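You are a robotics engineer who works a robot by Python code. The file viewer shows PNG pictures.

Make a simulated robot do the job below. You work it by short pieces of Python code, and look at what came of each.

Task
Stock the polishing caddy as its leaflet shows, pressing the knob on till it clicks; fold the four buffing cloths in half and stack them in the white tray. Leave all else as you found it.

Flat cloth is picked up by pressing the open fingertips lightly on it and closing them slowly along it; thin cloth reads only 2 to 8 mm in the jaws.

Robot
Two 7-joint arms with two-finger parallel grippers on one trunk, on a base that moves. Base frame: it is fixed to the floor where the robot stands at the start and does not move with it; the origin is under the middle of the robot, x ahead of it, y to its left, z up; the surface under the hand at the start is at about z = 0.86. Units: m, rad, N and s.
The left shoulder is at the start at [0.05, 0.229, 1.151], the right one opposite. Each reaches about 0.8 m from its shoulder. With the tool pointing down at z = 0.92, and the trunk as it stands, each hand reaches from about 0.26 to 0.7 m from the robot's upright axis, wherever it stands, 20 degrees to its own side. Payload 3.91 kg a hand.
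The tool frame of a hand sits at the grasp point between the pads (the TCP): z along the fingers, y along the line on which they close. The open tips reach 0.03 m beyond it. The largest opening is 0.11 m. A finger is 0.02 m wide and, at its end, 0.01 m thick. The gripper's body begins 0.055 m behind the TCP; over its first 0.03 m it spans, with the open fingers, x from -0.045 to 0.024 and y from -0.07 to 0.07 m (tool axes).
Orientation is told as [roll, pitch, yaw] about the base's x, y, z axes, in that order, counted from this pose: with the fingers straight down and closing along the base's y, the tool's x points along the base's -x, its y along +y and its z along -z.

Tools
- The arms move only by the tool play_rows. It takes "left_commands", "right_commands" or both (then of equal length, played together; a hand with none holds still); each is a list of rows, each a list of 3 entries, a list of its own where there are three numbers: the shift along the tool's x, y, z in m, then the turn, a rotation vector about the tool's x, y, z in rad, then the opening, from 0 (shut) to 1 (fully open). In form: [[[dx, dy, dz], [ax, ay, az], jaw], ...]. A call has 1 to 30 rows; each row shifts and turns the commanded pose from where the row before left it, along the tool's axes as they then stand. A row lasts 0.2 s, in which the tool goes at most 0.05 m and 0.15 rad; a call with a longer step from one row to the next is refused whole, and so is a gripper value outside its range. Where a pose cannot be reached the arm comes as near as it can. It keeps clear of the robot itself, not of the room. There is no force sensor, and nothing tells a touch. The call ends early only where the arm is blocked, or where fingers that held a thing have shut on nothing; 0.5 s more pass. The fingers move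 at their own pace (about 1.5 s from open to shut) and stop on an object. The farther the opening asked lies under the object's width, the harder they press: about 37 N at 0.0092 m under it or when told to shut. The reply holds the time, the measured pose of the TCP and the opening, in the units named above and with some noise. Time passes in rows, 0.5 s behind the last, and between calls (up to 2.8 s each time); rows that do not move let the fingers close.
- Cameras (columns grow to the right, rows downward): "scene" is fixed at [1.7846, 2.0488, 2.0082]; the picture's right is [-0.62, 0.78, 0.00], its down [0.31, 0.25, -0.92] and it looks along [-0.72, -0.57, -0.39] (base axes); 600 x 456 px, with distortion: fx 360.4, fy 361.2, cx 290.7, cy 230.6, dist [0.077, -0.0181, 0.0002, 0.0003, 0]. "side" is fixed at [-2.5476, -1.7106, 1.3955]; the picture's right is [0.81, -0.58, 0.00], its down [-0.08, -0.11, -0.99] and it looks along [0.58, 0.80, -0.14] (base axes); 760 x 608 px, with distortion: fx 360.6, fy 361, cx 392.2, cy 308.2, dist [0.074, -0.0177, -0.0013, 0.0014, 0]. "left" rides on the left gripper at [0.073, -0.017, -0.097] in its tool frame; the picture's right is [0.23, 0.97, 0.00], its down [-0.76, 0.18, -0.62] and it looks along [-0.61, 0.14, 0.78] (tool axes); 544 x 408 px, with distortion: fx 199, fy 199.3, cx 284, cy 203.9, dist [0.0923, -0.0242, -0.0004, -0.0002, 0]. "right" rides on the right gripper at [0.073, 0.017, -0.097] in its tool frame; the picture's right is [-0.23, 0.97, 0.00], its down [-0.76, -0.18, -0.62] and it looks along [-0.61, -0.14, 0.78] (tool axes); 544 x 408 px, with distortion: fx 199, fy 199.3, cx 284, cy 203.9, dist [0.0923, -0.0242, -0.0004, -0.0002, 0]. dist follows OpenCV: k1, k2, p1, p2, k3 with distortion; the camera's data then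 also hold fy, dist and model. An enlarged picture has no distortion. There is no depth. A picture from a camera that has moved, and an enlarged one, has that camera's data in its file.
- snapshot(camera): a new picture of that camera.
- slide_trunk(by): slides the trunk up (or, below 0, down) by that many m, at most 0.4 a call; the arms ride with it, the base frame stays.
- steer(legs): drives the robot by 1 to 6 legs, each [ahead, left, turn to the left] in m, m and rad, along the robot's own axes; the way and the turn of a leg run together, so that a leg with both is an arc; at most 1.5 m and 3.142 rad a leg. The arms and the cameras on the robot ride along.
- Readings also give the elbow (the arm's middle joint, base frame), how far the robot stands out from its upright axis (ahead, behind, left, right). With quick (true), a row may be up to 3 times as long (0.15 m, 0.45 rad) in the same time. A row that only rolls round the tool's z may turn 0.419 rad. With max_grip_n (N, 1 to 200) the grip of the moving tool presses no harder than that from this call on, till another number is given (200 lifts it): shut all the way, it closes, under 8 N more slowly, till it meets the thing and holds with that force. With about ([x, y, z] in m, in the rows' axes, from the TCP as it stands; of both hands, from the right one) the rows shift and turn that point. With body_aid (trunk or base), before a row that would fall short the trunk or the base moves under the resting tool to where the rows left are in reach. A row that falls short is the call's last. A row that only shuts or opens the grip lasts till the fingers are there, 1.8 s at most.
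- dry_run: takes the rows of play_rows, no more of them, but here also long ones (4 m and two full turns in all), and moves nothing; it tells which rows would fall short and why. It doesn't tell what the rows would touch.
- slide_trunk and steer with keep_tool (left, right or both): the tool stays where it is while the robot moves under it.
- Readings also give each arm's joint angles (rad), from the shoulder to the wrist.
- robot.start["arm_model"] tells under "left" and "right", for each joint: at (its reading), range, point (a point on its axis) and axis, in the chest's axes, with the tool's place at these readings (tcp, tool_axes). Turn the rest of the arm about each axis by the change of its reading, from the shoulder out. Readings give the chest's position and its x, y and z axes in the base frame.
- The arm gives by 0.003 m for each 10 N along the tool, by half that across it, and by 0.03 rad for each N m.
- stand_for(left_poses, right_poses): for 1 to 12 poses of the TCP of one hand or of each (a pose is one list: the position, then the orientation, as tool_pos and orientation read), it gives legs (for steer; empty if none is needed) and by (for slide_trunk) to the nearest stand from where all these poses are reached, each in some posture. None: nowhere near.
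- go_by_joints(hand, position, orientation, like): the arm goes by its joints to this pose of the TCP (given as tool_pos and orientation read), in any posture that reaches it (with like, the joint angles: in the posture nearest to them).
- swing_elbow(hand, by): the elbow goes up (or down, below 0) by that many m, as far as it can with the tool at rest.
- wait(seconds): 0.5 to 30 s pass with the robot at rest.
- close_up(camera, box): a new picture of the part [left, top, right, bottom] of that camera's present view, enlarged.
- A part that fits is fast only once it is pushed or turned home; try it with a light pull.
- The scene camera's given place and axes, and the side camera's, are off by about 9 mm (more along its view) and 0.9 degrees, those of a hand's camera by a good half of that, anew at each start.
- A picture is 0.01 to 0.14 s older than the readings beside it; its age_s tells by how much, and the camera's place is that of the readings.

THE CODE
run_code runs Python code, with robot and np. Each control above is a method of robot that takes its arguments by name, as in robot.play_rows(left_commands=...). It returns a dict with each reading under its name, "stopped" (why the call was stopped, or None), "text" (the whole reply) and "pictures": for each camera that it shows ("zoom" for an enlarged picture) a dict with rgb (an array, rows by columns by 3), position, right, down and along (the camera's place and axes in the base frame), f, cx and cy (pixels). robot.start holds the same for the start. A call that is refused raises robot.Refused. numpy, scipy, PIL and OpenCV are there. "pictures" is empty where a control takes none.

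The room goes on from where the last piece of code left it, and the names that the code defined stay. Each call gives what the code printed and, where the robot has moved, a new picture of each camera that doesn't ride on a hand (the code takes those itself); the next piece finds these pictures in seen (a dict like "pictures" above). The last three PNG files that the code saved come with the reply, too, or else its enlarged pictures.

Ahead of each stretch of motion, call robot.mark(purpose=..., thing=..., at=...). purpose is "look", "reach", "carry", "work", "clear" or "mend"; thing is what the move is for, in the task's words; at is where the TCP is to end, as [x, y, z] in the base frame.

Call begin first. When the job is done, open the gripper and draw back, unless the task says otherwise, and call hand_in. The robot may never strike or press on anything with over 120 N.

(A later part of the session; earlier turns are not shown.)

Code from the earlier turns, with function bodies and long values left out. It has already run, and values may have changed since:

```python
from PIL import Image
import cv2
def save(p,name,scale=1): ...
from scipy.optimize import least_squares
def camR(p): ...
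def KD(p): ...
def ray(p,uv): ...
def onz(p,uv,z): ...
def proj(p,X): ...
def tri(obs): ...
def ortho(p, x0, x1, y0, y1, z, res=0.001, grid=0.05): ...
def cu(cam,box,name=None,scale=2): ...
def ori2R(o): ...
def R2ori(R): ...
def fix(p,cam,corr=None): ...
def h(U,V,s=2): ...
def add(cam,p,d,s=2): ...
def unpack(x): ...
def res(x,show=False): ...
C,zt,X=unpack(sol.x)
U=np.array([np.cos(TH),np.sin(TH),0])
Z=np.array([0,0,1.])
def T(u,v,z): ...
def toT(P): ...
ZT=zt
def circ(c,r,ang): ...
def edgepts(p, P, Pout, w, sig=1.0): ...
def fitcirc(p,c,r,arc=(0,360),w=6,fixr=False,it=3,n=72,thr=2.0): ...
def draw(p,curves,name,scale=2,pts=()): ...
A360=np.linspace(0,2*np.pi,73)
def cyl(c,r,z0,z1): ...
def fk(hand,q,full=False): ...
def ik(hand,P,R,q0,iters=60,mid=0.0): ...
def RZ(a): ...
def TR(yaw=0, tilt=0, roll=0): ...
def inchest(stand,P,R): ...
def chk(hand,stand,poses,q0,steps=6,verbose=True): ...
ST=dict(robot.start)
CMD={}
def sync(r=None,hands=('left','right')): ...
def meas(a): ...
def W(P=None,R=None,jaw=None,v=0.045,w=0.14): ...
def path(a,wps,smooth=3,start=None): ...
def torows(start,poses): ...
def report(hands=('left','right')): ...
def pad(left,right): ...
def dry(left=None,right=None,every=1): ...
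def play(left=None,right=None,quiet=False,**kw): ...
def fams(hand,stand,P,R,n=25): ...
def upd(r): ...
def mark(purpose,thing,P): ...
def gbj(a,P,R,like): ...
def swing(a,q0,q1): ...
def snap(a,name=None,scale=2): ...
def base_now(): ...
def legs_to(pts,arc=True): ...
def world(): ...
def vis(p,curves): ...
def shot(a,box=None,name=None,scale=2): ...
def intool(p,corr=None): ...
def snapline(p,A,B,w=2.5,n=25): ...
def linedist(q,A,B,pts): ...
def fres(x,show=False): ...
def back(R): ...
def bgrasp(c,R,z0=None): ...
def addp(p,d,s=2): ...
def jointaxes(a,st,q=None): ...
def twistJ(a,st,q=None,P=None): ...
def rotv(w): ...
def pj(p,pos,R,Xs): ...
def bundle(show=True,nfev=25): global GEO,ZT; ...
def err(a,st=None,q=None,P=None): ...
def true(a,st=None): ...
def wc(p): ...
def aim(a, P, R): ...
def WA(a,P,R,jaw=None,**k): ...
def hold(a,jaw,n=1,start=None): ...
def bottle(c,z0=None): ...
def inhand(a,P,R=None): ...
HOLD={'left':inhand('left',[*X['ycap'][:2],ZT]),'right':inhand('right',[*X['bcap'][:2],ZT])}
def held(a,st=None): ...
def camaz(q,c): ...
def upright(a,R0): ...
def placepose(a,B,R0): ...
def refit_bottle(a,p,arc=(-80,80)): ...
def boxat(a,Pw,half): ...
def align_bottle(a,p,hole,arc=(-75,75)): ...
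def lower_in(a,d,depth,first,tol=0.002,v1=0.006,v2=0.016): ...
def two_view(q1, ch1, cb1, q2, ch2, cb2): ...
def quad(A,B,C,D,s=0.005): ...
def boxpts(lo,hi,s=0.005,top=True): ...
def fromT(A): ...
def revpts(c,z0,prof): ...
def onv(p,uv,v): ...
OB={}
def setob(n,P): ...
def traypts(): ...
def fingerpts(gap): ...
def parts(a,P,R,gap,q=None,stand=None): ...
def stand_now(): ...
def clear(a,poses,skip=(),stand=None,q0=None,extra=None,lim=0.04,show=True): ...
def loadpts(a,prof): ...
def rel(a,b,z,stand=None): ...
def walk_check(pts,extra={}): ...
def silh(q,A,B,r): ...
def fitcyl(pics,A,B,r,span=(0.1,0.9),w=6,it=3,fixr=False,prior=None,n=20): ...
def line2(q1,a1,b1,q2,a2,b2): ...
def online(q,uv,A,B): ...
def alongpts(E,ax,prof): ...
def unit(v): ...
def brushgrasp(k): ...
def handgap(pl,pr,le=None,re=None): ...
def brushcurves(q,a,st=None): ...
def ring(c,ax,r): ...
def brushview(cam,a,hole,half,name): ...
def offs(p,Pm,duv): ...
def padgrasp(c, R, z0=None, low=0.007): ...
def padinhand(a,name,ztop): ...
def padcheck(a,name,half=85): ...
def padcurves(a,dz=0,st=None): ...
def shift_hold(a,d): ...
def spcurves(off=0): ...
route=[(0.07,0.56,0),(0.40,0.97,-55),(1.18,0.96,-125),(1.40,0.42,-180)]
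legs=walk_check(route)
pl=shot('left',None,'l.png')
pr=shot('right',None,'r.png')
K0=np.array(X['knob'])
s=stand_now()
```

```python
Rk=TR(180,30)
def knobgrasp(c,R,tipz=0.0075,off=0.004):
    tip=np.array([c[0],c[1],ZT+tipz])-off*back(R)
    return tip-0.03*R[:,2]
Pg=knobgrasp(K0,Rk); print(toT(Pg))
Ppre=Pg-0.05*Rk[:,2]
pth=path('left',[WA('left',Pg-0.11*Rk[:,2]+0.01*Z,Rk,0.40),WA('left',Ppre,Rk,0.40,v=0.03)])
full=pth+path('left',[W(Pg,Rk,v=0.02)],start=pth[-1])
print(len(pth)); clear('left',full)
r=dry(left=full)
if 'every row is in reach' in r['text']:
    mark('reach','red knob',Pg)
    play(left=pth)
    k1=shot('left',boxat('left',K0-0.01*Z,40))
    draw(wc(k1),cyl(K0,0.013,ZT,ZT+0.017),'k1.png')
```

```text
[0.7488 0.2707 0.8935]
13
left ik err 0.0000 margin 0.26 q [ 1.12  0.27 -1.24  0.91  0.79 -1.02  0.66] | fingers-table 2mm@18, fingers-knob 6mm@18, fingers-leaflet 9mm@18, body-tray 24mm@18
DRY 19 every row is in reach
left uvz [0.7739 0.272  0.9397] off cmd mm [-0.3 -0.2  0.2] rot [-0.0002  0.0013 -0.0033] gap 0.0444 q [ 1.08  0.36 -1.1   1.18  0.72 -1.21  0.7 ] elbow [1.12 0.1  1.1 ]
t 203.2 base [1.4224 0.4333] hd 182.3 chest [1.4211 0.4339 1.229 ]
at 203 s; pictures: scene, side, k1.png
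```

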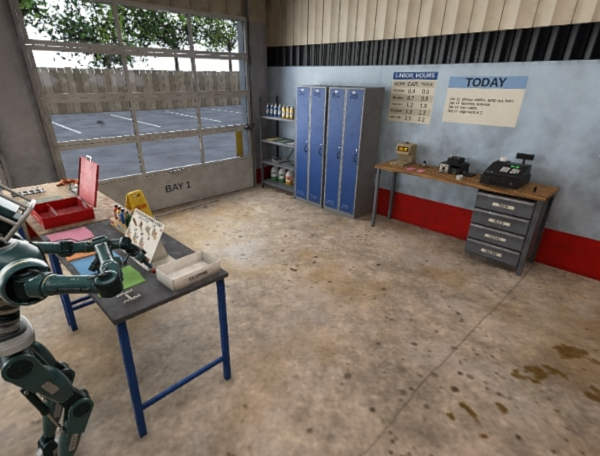

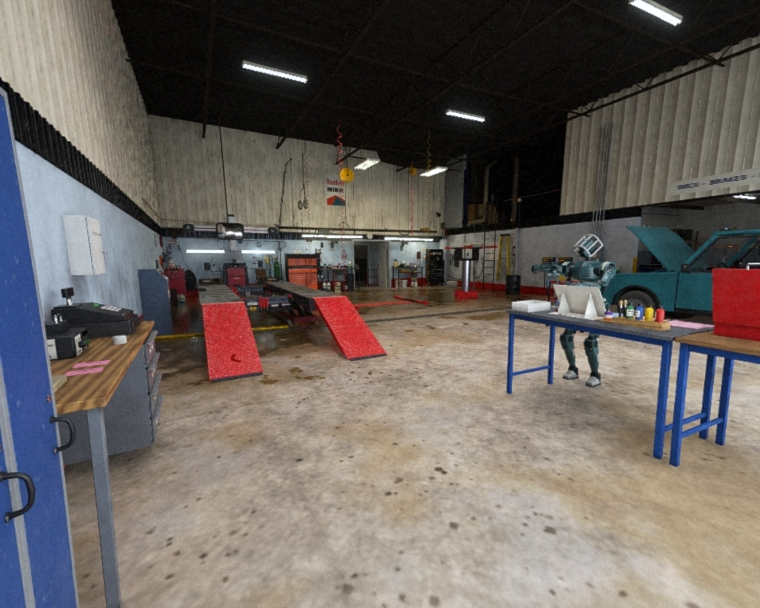

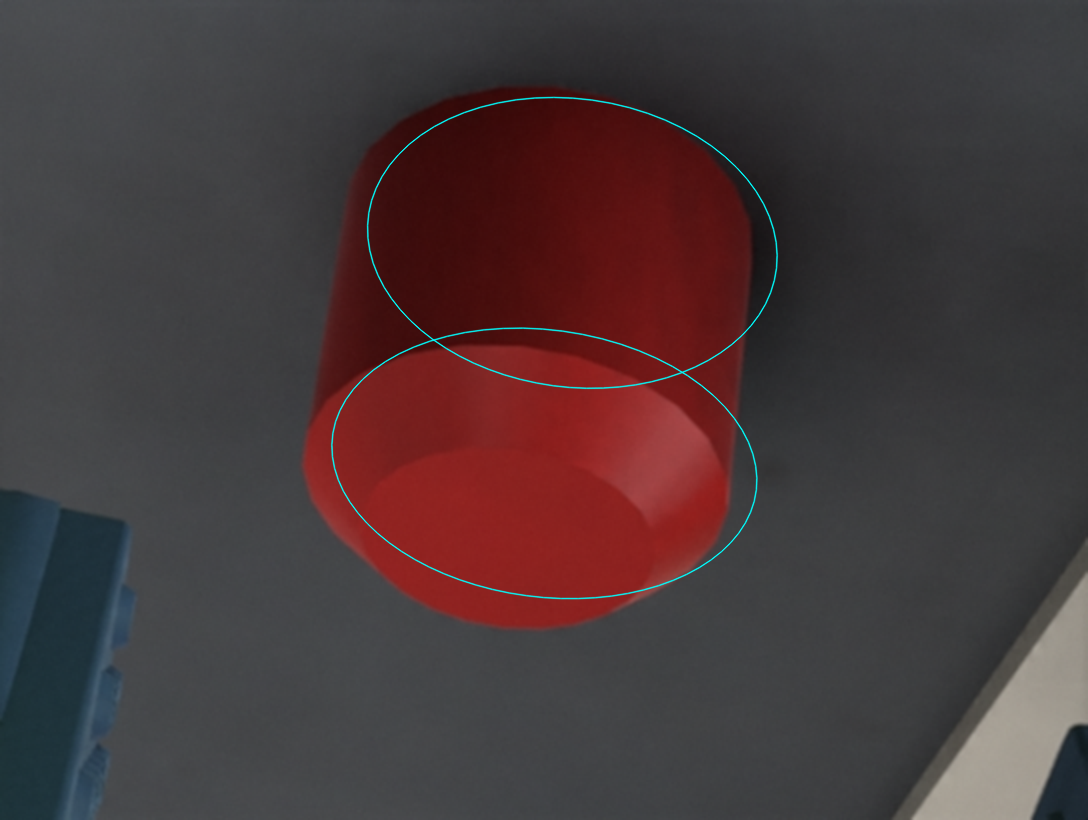

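```python
q=wc(k1)
bot=[(366,150),(400,116),(450,95),(520,85),(600,93),(680,124),(730,170),(750,215)]
sh=[(303,460),(318,412),(360,375),(430,350),(500,345),(580,358),(660,394),(712,446),(729,500),(712,552),(318,512)]
tp=[(372,492),(420,458),(490,446),(570,458),(630,496),(653,550),(620,604),(560,626),(500,628),(440,613),(390,581)]
def res(x):
    c=x[:2]; out=[]
    for pts,z,r in ((bot,ZT,x[2]),(sh,ZT+x[3],x[2]),(tp,ZT+x[4],x[5])):
        out+=[np.linalg.norm(onz(q,h(*p_),z)[:2]-c)-r for p_ in pts]
    return np.array(out)*1000
s=least_squares(res,[K0[0],K0[1],0.013,0.018,0.022,0.009],x_scale=0.001); print(toT([*s.x[:2],0]),s.x[2:],np.abs(s.fun).max())
K1=np.array([*s.x[:2],ZT]); KR,KH1,KH2,KR2=s.x[2:]
draw(q,cyl(K1,KR,ZT,ZT+KH1)+[circ(K1+KH2*Z,KR2,A360)],'k1.png')
```

```text
[0.7385 0.2724 0.    ] [0.013  0.0192 0.023  0.0089] 0.23719704846620476
at 203 s; pictures: k1.png
```

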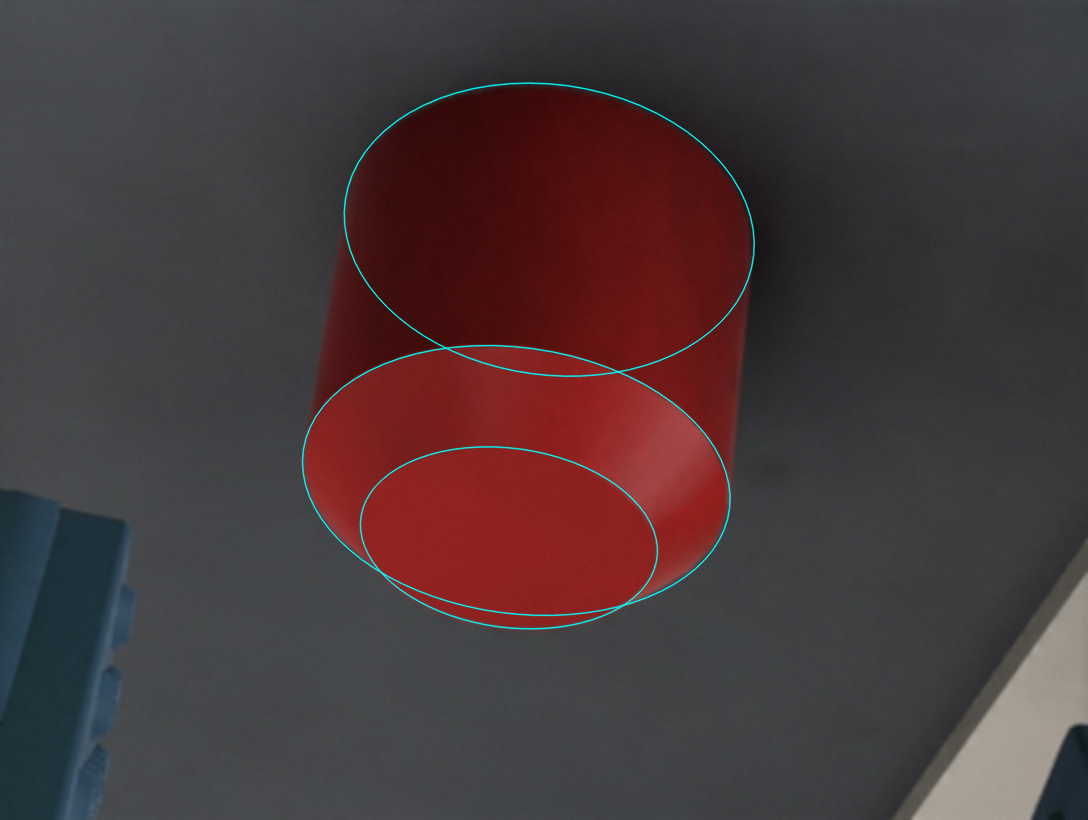

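```python
KR,KH1,KH2,KR2=0.013,0.019,0.023,0.009
Pg=knobgrasp(K1,Rk,tipz=0.008,off=0.0035)
pth=path('left',[WA('left',Pg,Rk,0.40,v=0.022)],smooth=2)
mark('reach','red knob',Pg)
play(left=pth,quiet=True)
play(left=hold('left',0.0,1),max_grip_n=200)
def kcurves(c,R=np.eye(3)):
    return [c+(circ([0,0,z],r,A360))@R.T for z,r in ((0,KR),(KH1,KR),(KH2,KR2))]
k2=shot('left',boxat('left',K1+0.012*Z,50))
draw(wc(k2),kcurves(K1),'k2.png')
```

```text
left uvz [0.7498 0.2744 0.8974] off cmd mm [0.  0.5 0.6] rot [-0.0005  0.0002  0.0034] gap 0.0248 q [ 1.07  0.25 -1.1   0.92  0.7  -1.07  0.62] elbow [1.11 0.14 1.09]
t 205.2 base [1.4224 0.4333] hd 182.3 chest [1.4211 0.434  1.229 ]
at 205 s; pictures: scene, side, k2.png
```

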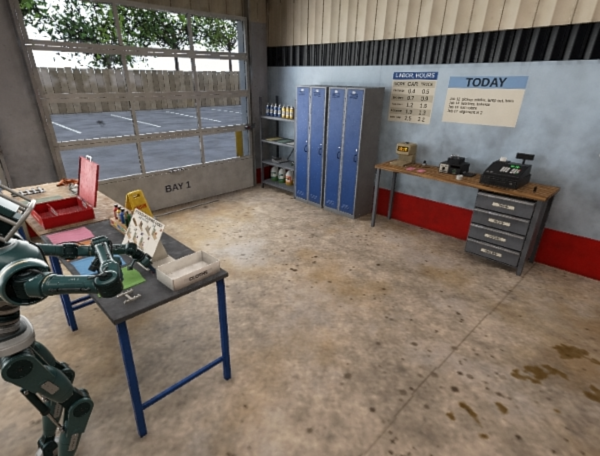

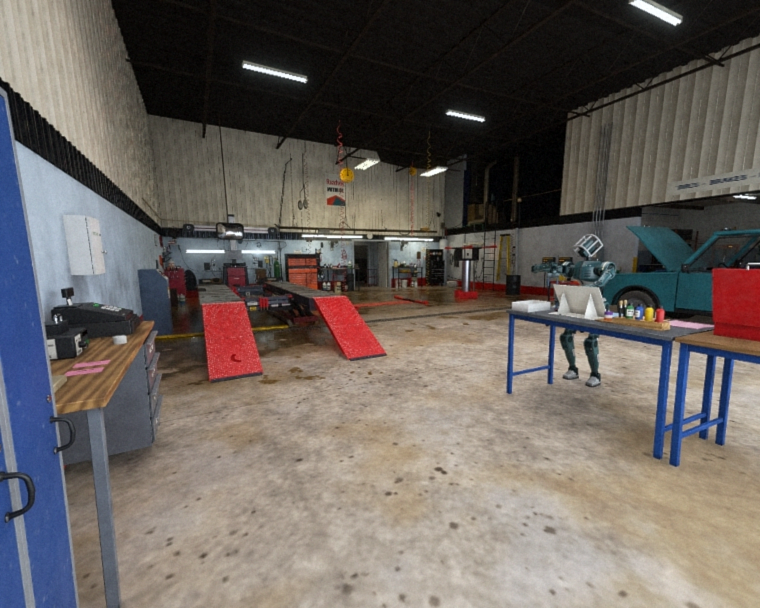

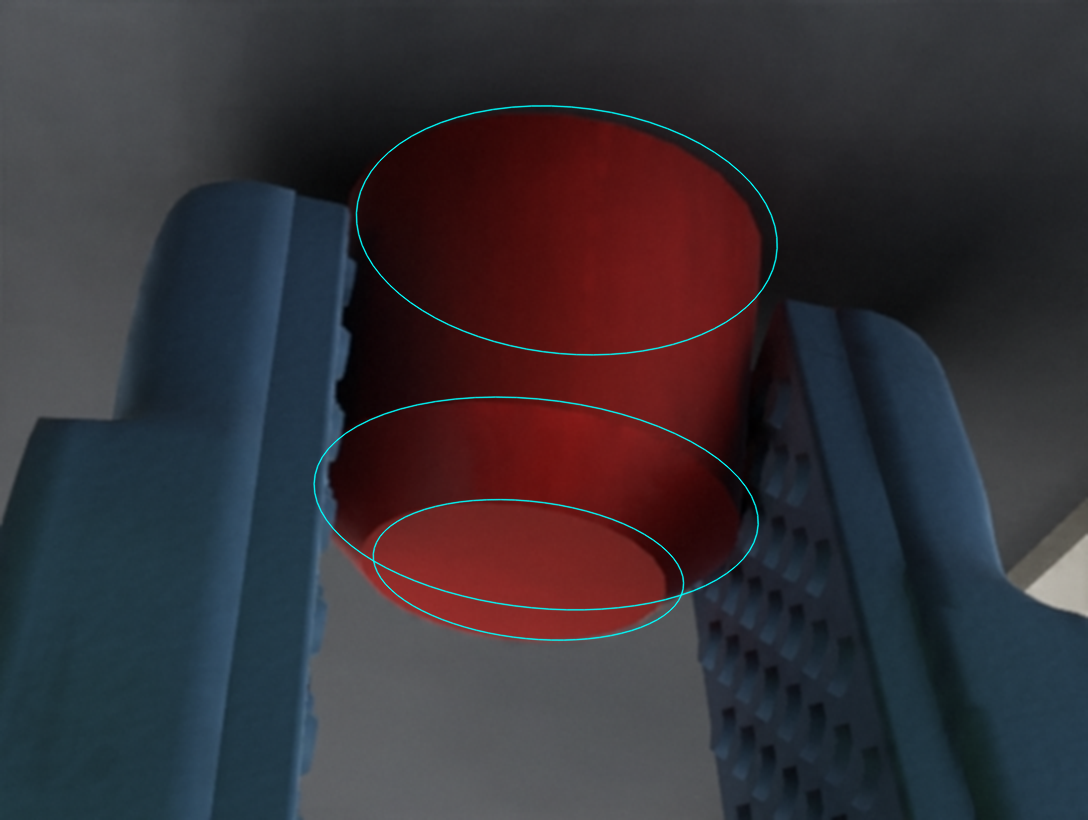

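```python
q=wc(k2)
KP={'bot':[(372,162),(410,133),(460,116),(530,110),(600,118),(670,145),(730,190),(760,232)],
    'sh':[(400,413),(470,401),(550,404),(630,423),(700,462),(738,510)],
    'tp':[(366,543),(400,514),(470,501),(550,507),(620,531),(660,566),(666,592),(620,630),(540,641),(470,634),(410,612)]}
def fitknob(q,KP,c0,tilt=False,prior=0.02):
    def res(x):
        c=x[:3]; Rr=rotv(np.array([x[3],x[4],0])); out=[]
        for n,z,r in (('bot',0,KR),('sh',KH1,KR),('tp',KH2,KR2)):
            for p_ in KP.get(n,[]):
                o,d=ray(q,h(*p_)); o=Rr.T@(o-c); d=Rr.T@d; P=o+d*(z-o[2])/d[2]; out.append((np.hypot(P[0],P[1])-r)*1000)
        return np.r_[out,np.array(x[3:])/(prior if tilt else 1e-5)*0.1]
    s=least_squares(res,[*c0,0,0],x_scale=[.001]*3+[.01]*2); return s.x[:3],rotv(np.array([s.x[3],s.x[4],0])),np.abs(s.fun).max()
c,Rr,e=fitknob(q,KP,K1); print(toT(c),e)
c2,Rr2,e=fitknob(q,KP,K1,True); print(toT(c2),toT(Rr2[:,2]),e)
HOLD['left']=inhand('left',c); print(HOLD['left'])
draw(q,kcurves(c),'k2.png')
OB.pop('knob',None)
Pk,Rk_,_=CMD['left']
for st_ in [(1.31,-0.08,180,1.229),(1.31,-0.08,175,1.229),(1.31,-0.15,170,1.229)]:
    Pp,Rp=placepose('left',T(0.5895,-0.2971,0.9485),Rk)
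    chk('left',st_,[(Pp+0.04*Z,Rp),(Pp,Rp)],ST['left_joint angles'])
print(toT(Pp))
```

```text
[0.7373 0.273  0.8597] 0.4205456202650698
[0.7372 0.2731 0.8597] [ 0.0042 -0.0057  1.    ] 0.3936006526102584
(array([ 0.0064, -0.0002,  0.0365]), array([-0.5001,  0.0005, -0.866 ]))
left [ 0.602 -0.297  1.023] err 0.0000 margin 0.77 [ 1.28  0.38 -1.05  0.92  0.88 -1.24  0.46] elbow [ 0.98 -0.41  1.15]
left [ 0.602 -0.297  0.983] err 0.0000 margin 0.77 [ 1.23  0.37 -1.09  0.88  0.88 -1.15  0.47] elbow [ 0.98 -0.4   1.14]
left [ 0.602 -0.297  1.023] err 0.0000 margin 0.73 [ 1.23  0.54 -1.03  1.07  0.88 -1.28  0.52] elbow [ 0.97 -0.43  1.15]
left [ 0.602 -0.297  0.983] err 0.0000 margin 0.82 [ 1.19  0.54 -1.08  1.04  0.88 -1.18  0.54] elbow [ 0.97 -0.42  1.13]
left [ 0.602 -0.297  1.023] err 0.0000 margin 0.67 [ 1.22  0.56 -1.05  1.18  0.84 -1.33  0.69] elbow [ 0.94 -0.47  1.14]
left [ 0.602 -0.297  0.983] err 0.0000 margin 0.77 [ 1.18  0.56 -1.12  1.14  0.84 -1.24  0.72] elbow [ 0.94 -0.47  1.13]
[ 0.6022 -0.2972  0.9833]
at 205 s; pictures: k2.png
```

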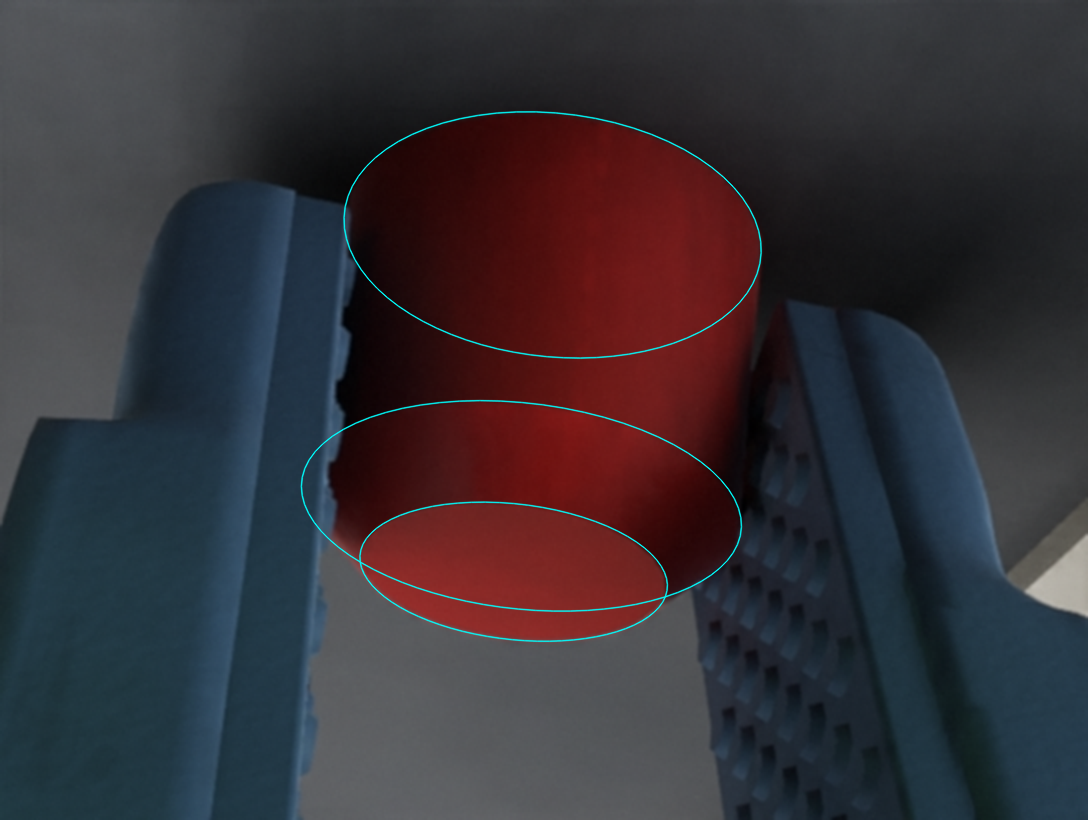

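```python
KPROF=np.vstack([circ([0,0,z],r,A360[::6]) for z,r in ((0,KR),(KH1,KR),(KH2,KR2))])
Pt,Rt=true('left'); kload=(c+KPROF-Pt)@Rt
Pk,Rk_,_=CMD['left']
Ptr=T(0.90,0.22,1.03)
pth=path('left',[W(Pk+0.03*Z+0.01*U,v=0.03),W(Pk+0.07*Z+0.06*U),W(Ptr)])
clear('left',pth,extra=(kload,0.025))
r=dry(left=pth)
if 'every row is in reach' in r['text']:
    mark('carry','red knob',T(0.602,-0.297,0.983))
    play(left=pth)
    legs=walk_check([(1.32,-0.075,180)],extra={'left':kload})
```

```text
left ik err 0.0000 margin 0.51 q [ 1.08  0.78 -1.06  1.9   0.87 -1.49  0.93] | load-table 7mm@0, fingers-table 10mm@0, fingers-leaflet 21mm@0, body-tray 24mm@0, load-leaflet 37mm@0
DRY 9 every row is in reach
left uvz [0.9006 0.2208 1.0308] off cmd mm [0.6 0.8 0.8] rot [-0.0031 -0.0009 -0.0021] gap 0.0248 q [ 1.04  0.76 -1.01  1.91  0.85 -1.52  0.91] elbow [ 1.18 -0.01  1.12]
t 207.4 base [1.4224 0.4333] hd 182.3 chest [1.4211 0.434  1.2289]
legs [[0.111, 0.507, -0.037]] axis-table 0.23 axis-leg 0.40
left load-leaflet 83mm@12, fingers-leaflet 87mm@13
right
at 207 s; pictures: scene, side
```

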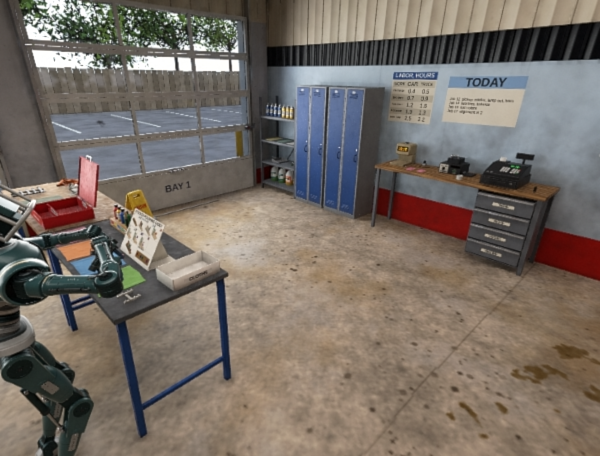

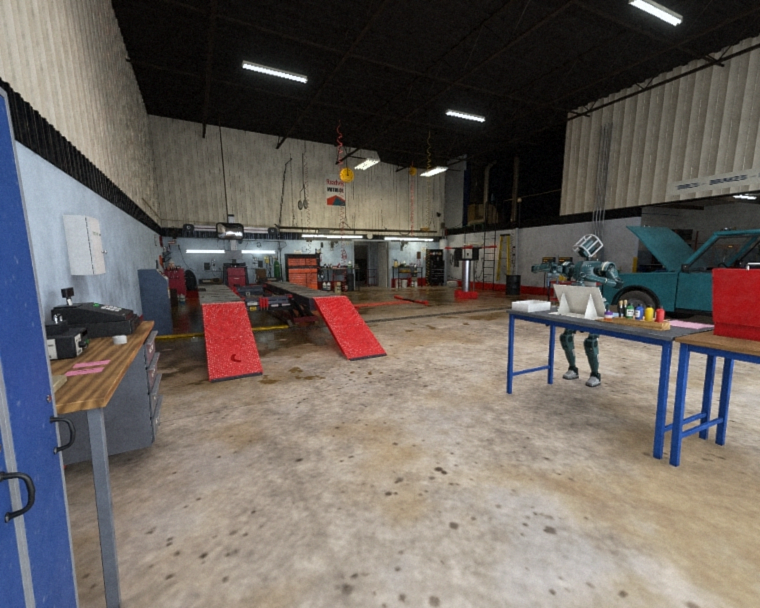

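```python
CP=[pl,pr,shot('left')]
r=upd(robot.steer(legs=legs)); report()
pl2=shot('left',None,'l.png'); pr2=shot('right',None,'r.png'); CP+=[pl2,pr2]
```

```text
left uvz [ 0.7897 -0.2608  1.0309] off cmd mm [0. 0. 0.] rot [0. 0. 0.] gap 0.0248 q [ 1.04  0.76 -1.01  1.91  0.85 -1.52  0.91] elbow [ 1.06 -0.5   1.12]
right uvz [0.9612 0.0916 1.1   ] off cmd mm [0. 0. 0.] rot [0. 0. 0.] gap 0.0708 q [ 1.58  0.93 -1.36  2.26  1.62 -1.59  0.56] elbow [1.07 0.4  1.23]
t 212.2 base [ 1.3197 -0.0705] hd 179.5 chest [ 1.3195 -0.071   1.2286]
at 212 s; pictures: scene, side, l.png, r.png
```

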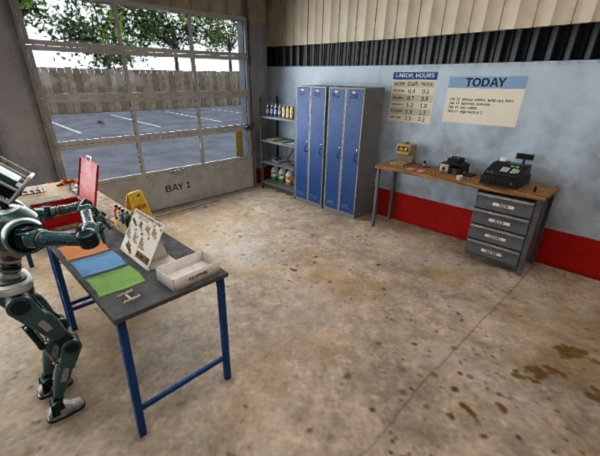

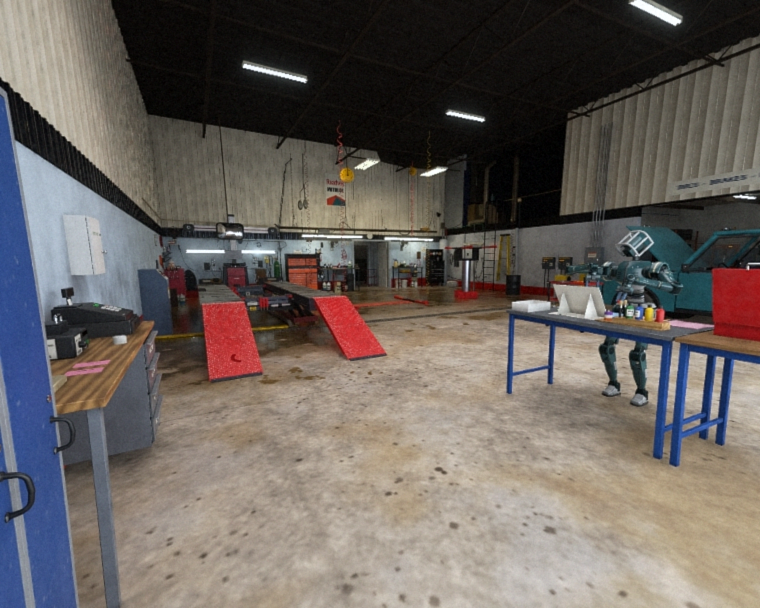

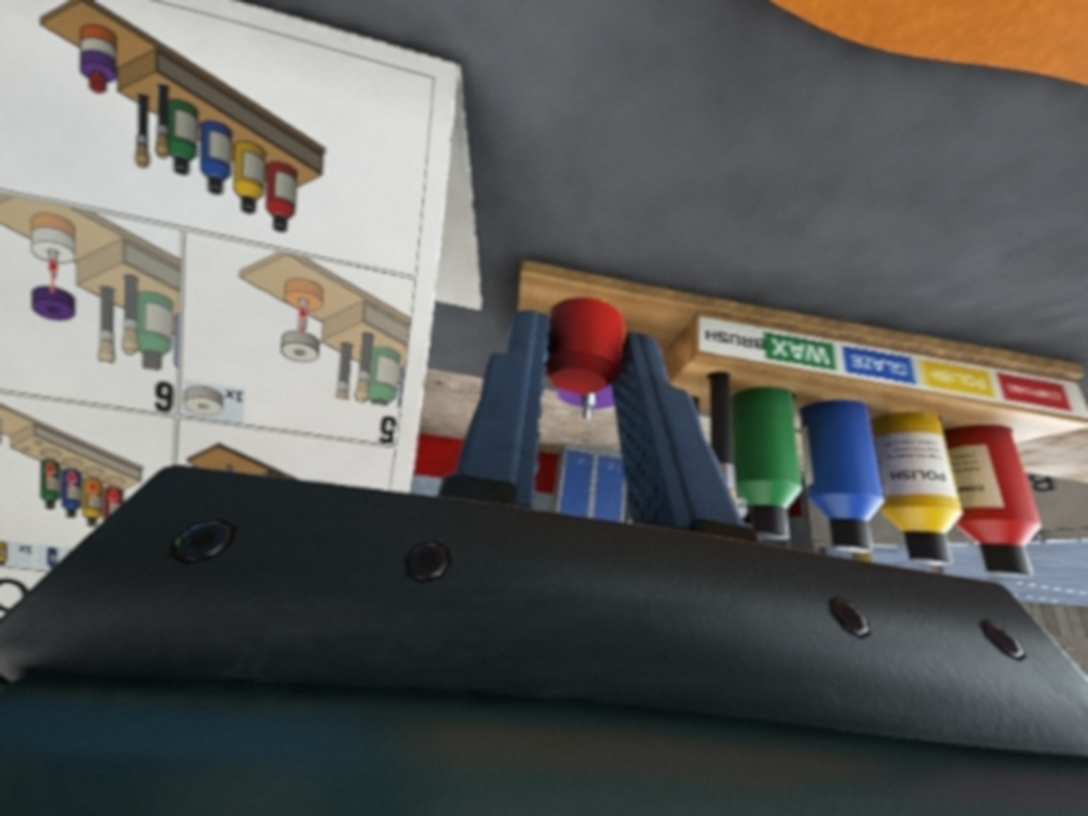

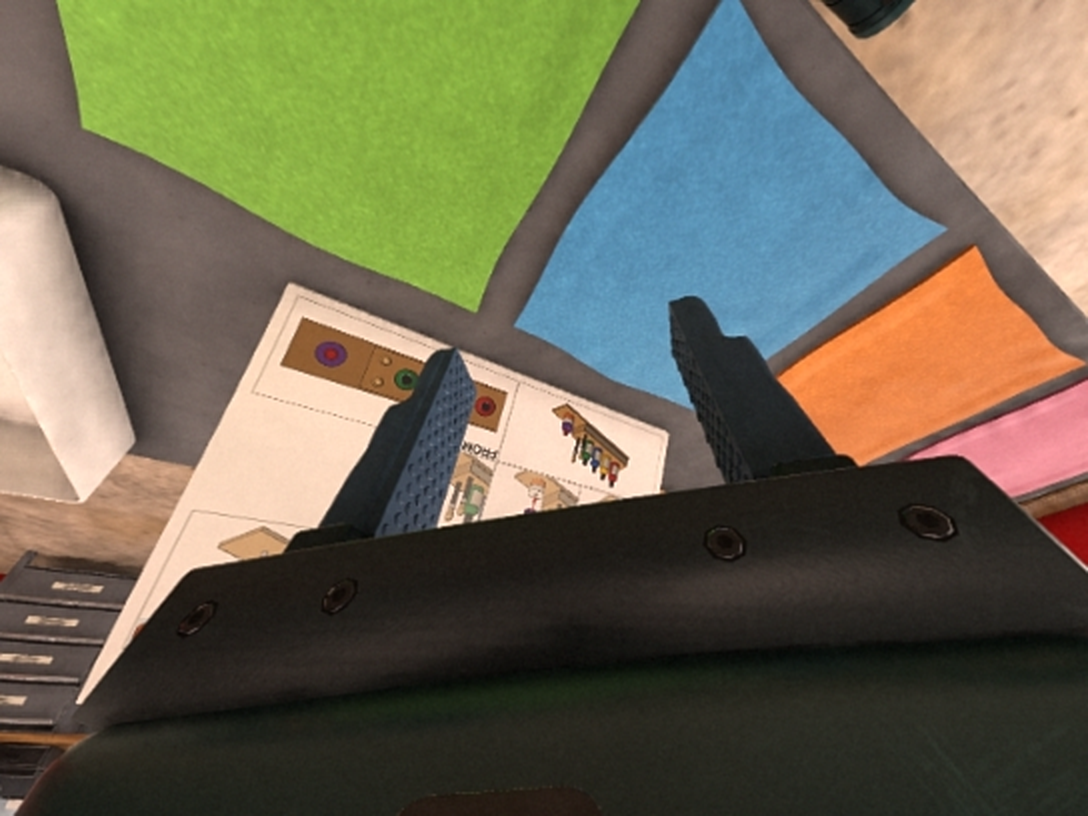

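```python
SPB=T(0.5895,-0.2969,0.9485)
Ph,Rh=placepose('left',SPB+0.023*Z,Rk)
pth=path('left',[WA('left',Ph+0.07*U+0.02*Z,Rh),WA('left',Ph+0.012*Z+0.012*U,Rh,v=0.035),WA('left',Ph,Rh,v=0.015)])
clear('left',pth,extra=(kload,0.025))
r=dry(left=pth)
if 'every row is in reach' in r['text']:
    mark('carry','red knob',Ph)
    play(left=pth)
    k3=shot('left',boxat('left',SPB+0.017*Z,50)); s3=shot('side',boxat('side',SPB+0.015*Z,12))
    B,ax=held('left')
    draw(wc(k3),kcurves(B)+[circ(SPB,0.0055,A360),circ(SPB+0.0095*Z,0.0035,A360),circ(SPB+0.012*Z,0.002,A360)],'k3.png')
    draw(wc(s3),kcurves(B)+[circ(SPB,0.0055,A360),circ(SPB+0.0095*Z,0.0035,A360),circ(SPB+0.012*Z,0.002,A360)],'s3.png')
```

```text
left ik err 0.0000 margin 0.50 q [ 1.29  0.37 -1.09  0.84  0.93 -1.17  0.42] | load-caddy 17mm@8, fingers-caddy 21mm@8, body-brush2 28mm@8, body-leaflet 33mm@5, load-purple 35mm@8, fingers-purple 38mm@8
DRY 9 every row is in reach
left uvz [ 0.6021 -0.2945  1.0092] off cmd mm [-0.   0.7 -0.3] rot [-0.0053  0.0005 -0.0053] gap 0.0248 q [ 1.25  0.36 -1.    0.84  0.86 -1.2   0.39] elbow [ 0.98 -0.39  1.15]
t 214.4 base [ 1.3197 -0.0703] hd 179.5 chest [ 1.3193 -0.07    1.2286]
at 214 s; pictures: scene, side, k3.png, s3.png
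```

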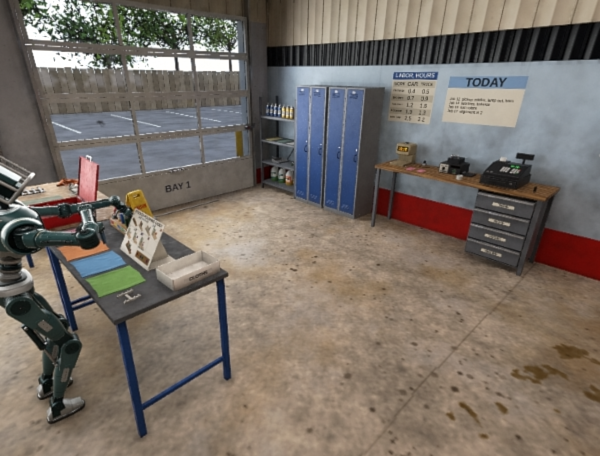

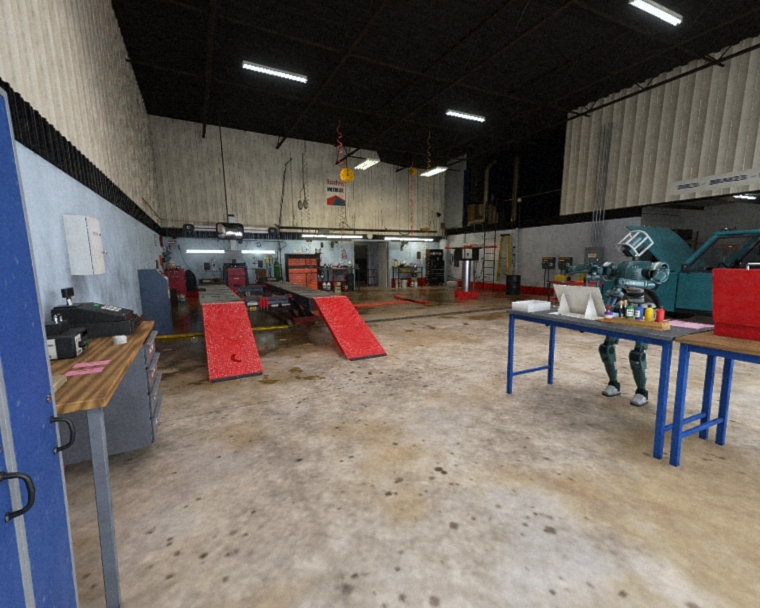

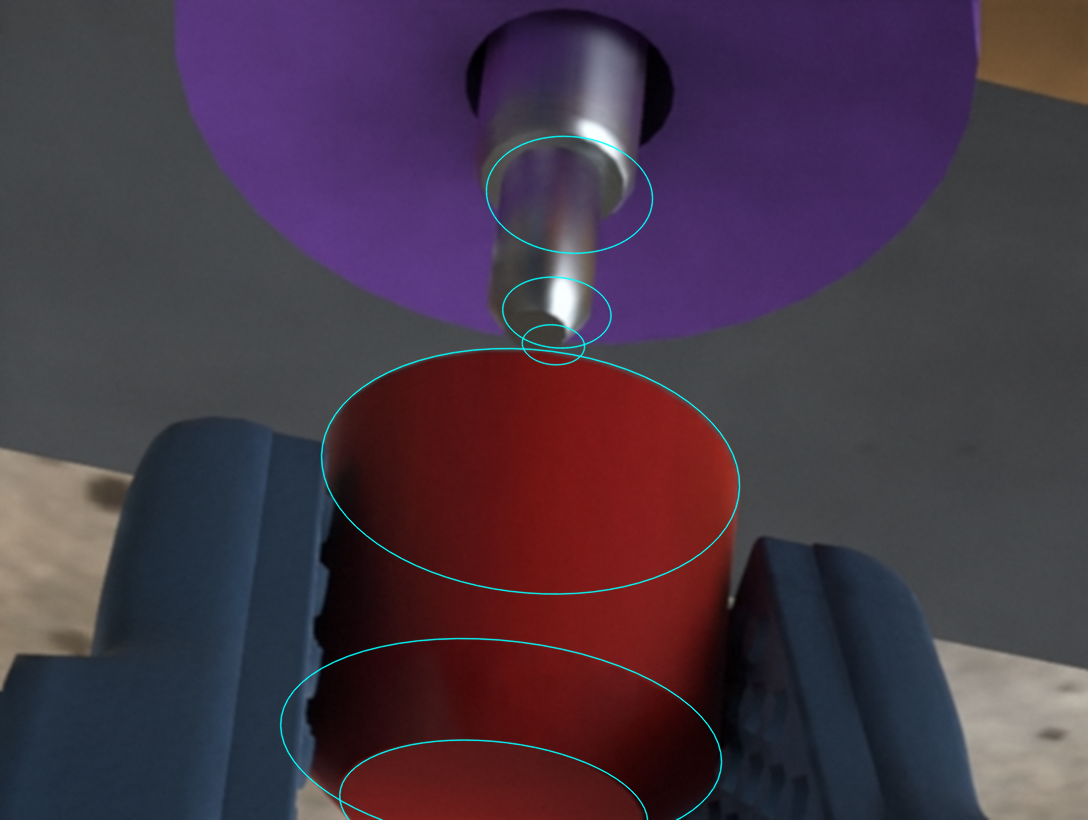

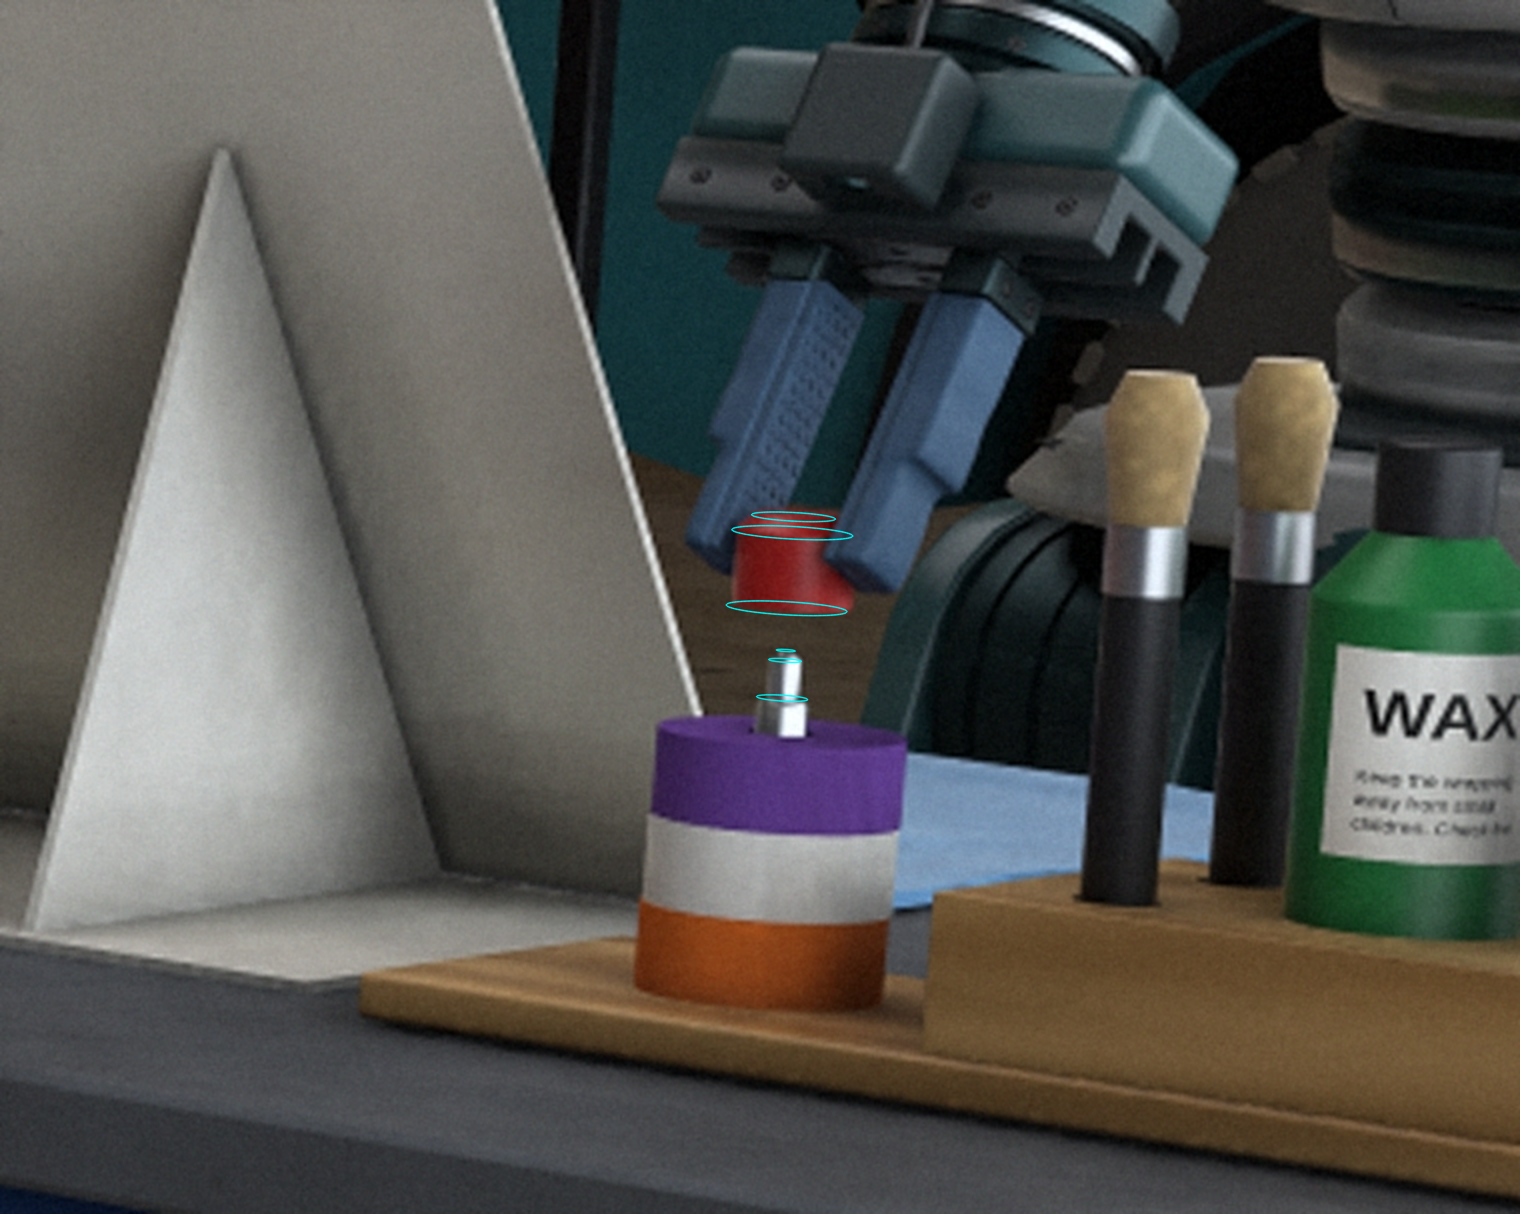

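```python
def avgshot(cam,box,n=5):
    ps=[shot(cam,box) for _ in range(n)]; p=dict(ps[0]); p['rgb']=np.mean([np.asarray(x['rgb'],float) for x in ps],0); return p
def crop(q,curves,cen,half,name,sc=8):
    uv=proj(q,cen)[0]; x0,y0=int(uv[0]-half),int(uv[1]-half)
    im=np.array(Image.fromarray(np.clip(np.asarray(q['rgb']),0,255).astype(np.uint8)[y0:y0+2*half,x0:x0+2*half]).resize((2*half*sc,)*2,Image.BICUBIC))
    for cv_ in curves:
        p_=(proj(q,cv_)-[x0,y0]+.5)*sc-.5; cv2.polylines(im,[(p_*16).astype(np.int32)],False,(0,255,255),1,cv2.LINE_AA,4)
    Image.fromarray(im).save(name); return x0,y0,sc
def tipcurves(c): return [circ(c-0.008*Z,0.0055,A360),circ(c-0.0005*Z,0.0055,A360),circ(c+0.0095*Z,0.0035,A360),circ(c+0.012*Z,0.002,A360)]
sbox=boxat('side',SPB+0.015*Z,12)
s3=avgshot('side',sbox); qs=wc(s3)
rs=np.array(qs['right']); ds=np.array(qs['down'])
dk=0.0013*rs+0.0000*ds; dsp=-0.0002*rs+0.0005*ds
crop(qs,kcurves(B+dk)+tipcurves(SPB+dsp),SPB+0.018*Z,70,'s3.png')
ql=wc(k3); rl=np.array(ql['right']); dl=np.array(ql['down'])
dl_=-0.00105*rl-0.0011*dl
draw(ql,kcurves(B)+tipcurves(SPB+dl_),'k3.png')
# profile check
im=np.asarray(s3['rgb'],float)
for P_,nm in ((B+0.004*Z,'knob'),(SPB-0.004*Z,'shaft'),(SPB+0.005*Z,'tip')):
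    uv=proj(qs,P_)[0]; r_=int(round(uv[1])); x=np.arange(int(uv[0])-40,int(uv[0])+41); row=im[r_-1:r_+2,x].mean(0)
    g=np.linalg.norm(np.gradient(row,axis=0),axis=1); pk=[i for i in range(1,len(g)-1) if g[i]>g[i-1] and g[i]>=g[i+1] and g[i]>8]
    print(nm,[(round(float(x[i]-uv[0]+0.5*(g[i-1]-g[i+1])/(g[i-1]-2*g[i]+g[i+1])),2),int(g[i])) for i in pk])
print('px/mm',np.linalg.norm(proj(qs,SPB+0.001*rs)-proj(qs,SPB)))
```

```text
knob [(-27.99, 20), (-25.2, 18), (32.97, 12)]
shaft [(-39.25, 107), (-36.05, 13), (-13.1, 14), (-9.58, 11), (-6.58, 9), (0.69, 76), (12.31, 112)]
tip [(-8.73, 20), (-6.23, 8), (-0.08, 96), (8.3, 115), (11.63, 10)]
px/mm 2.0037996872652
at 214 s; pictures: s3.png, k3.png
```

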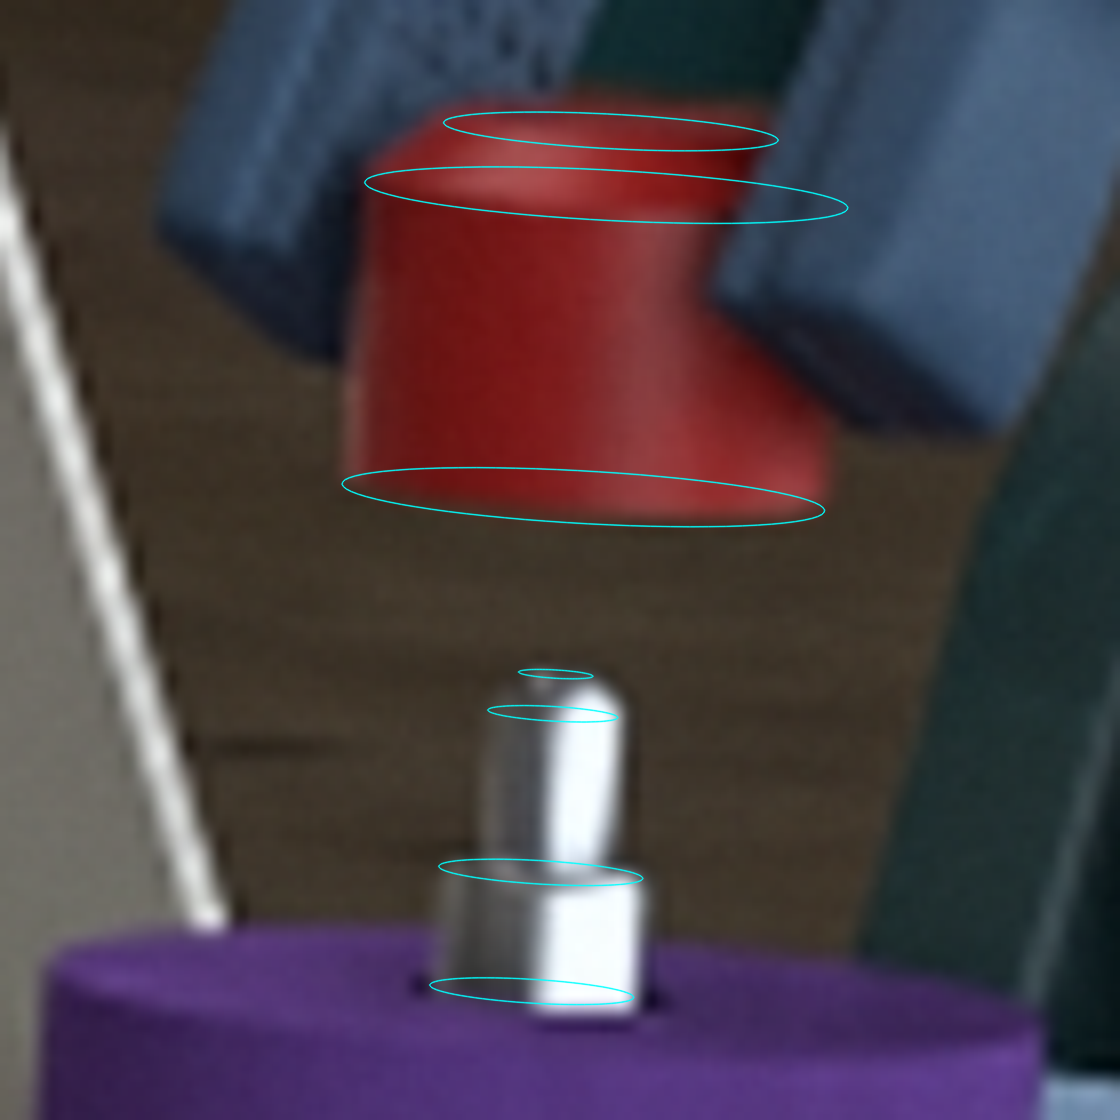

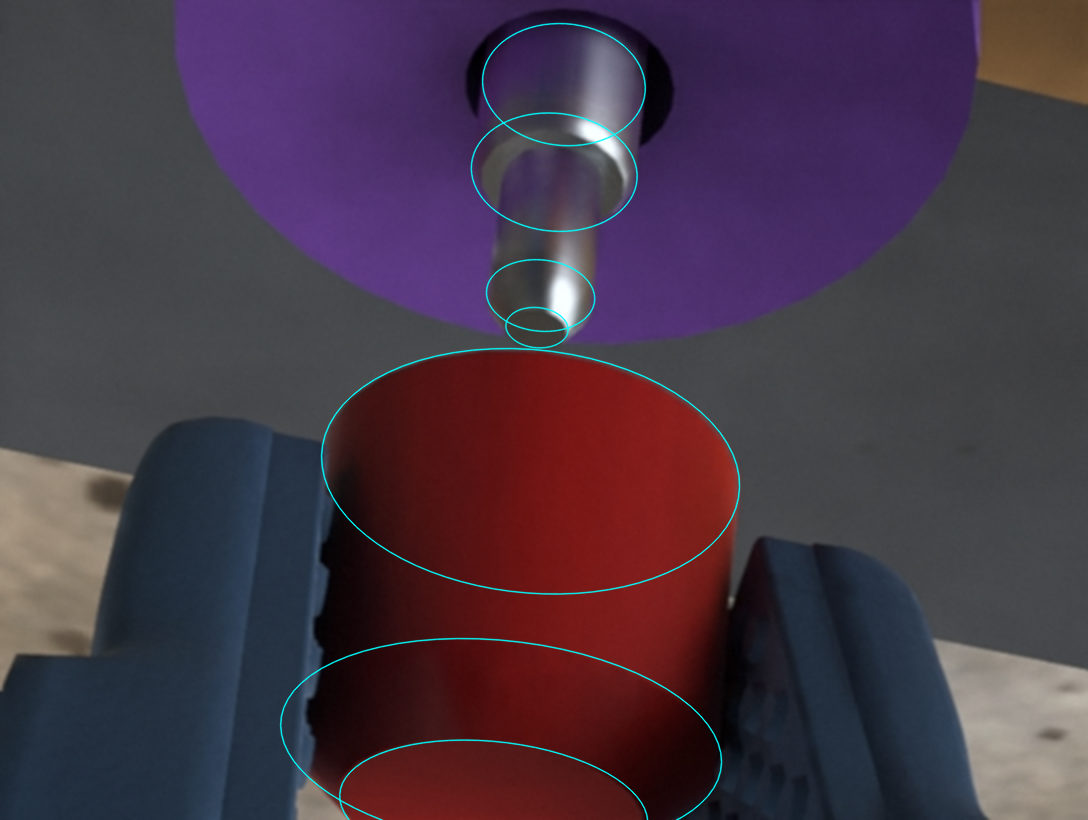

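```python
def imgaxes(q,P):
    d=P-q['position']; d/=np.linalg.norm(d); r=np.array(q['right']); r=r-d*(r@d); r/=np.linalg.norm(r); return r,np.cross(d,r)
rs_,ds_=imgaxes(qs,SPB); rl_,dl2=imgaxes(ql,SPB+0.01*Z)
A=np.array([rs_,ds_,rl_,dl2]); y=np.array([-1.6,1.0,-0.95,-1.0]); w=np.array([1,1,2,2])
d=np.linalg.lstsq(A*w[:,None],y*w,rcond=None)[0]; print(toT(d),A@d-y)
SPT=SPB+d/1000
print('knob bottom',toT(B),'axis',toT(ax),'to go mm',toT(SPT-B)*1000)
```

```text
[-0.4408  1.0716 -1.2918] [ 0.3695  0.1754 -0.0948  0.0384]
knob bottom [ 0.5895 -0.2963  0.9711] axis [0.0002 0.0052 1.    ] to go mm [ -0.4241   0.4618 -23.8629]
at 214 s; pictures: none, as the robot has not moved
```

```python
P0,R0,j0=CMD['left']; dxy=(SPT-B)*[1,1,0]+0.5*(meas('left')[0]-P0)*[1,1,0]
zh=(SPT-B)[2]+(meas('left')[0]-P0)[2]   # way down to the shoulder
Phome=P0+dxy+zh*Z; print(toT(dxy)*1000,zh)
mark('work','red knob',Phome)
play(left=path('left',[W(P0+dxy-0.006*Z,v=0.01),W(Phome+0.007*Z,v=0.007)],smooth=1))
def kview(n):
    k=shot('left',boxat('left',SPB+0.005*Z,50)); s=avgshot('side',sbox,3); B,ax=held('left')
    draw(wc(k),kcurves(B)+tipcurves(SPT)[:2],'k3.png')
    crop(wc(s),kcurves(B+0.0014*rs-0.0005*ds)+tipcurves(SPB+dsp),SPB+0.008*Z,70,'s3.png'); print('knob bottom over shoulder mm',toT(B-SPT)*1000); return k,s
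k4,s4=kview(0)
```

```text
[-0.4439  0.8026 -0.    ] -0.024183471249416222
left uvz [ 0.6017 -0.2932  0.9924] off cmd mm [0.  1.2 0.1] rot [-0.0053  0.0005 -0.0053] gap 0.0248 q [ 1.23  0.35 -1.    0.82  0.84 -1.17  0.39] elbow [ 0.98 -0.39  1.14]
t 215.5 base [ 1.3197 -0.0703] hd 179.5 chest [ 1.3193 -0.0699  1.2286]
knob bottom over shoulder mm [0.1665 0.9202 7.0433]
at 216 s; pictures: scene, side, k3.png, s3.png
```

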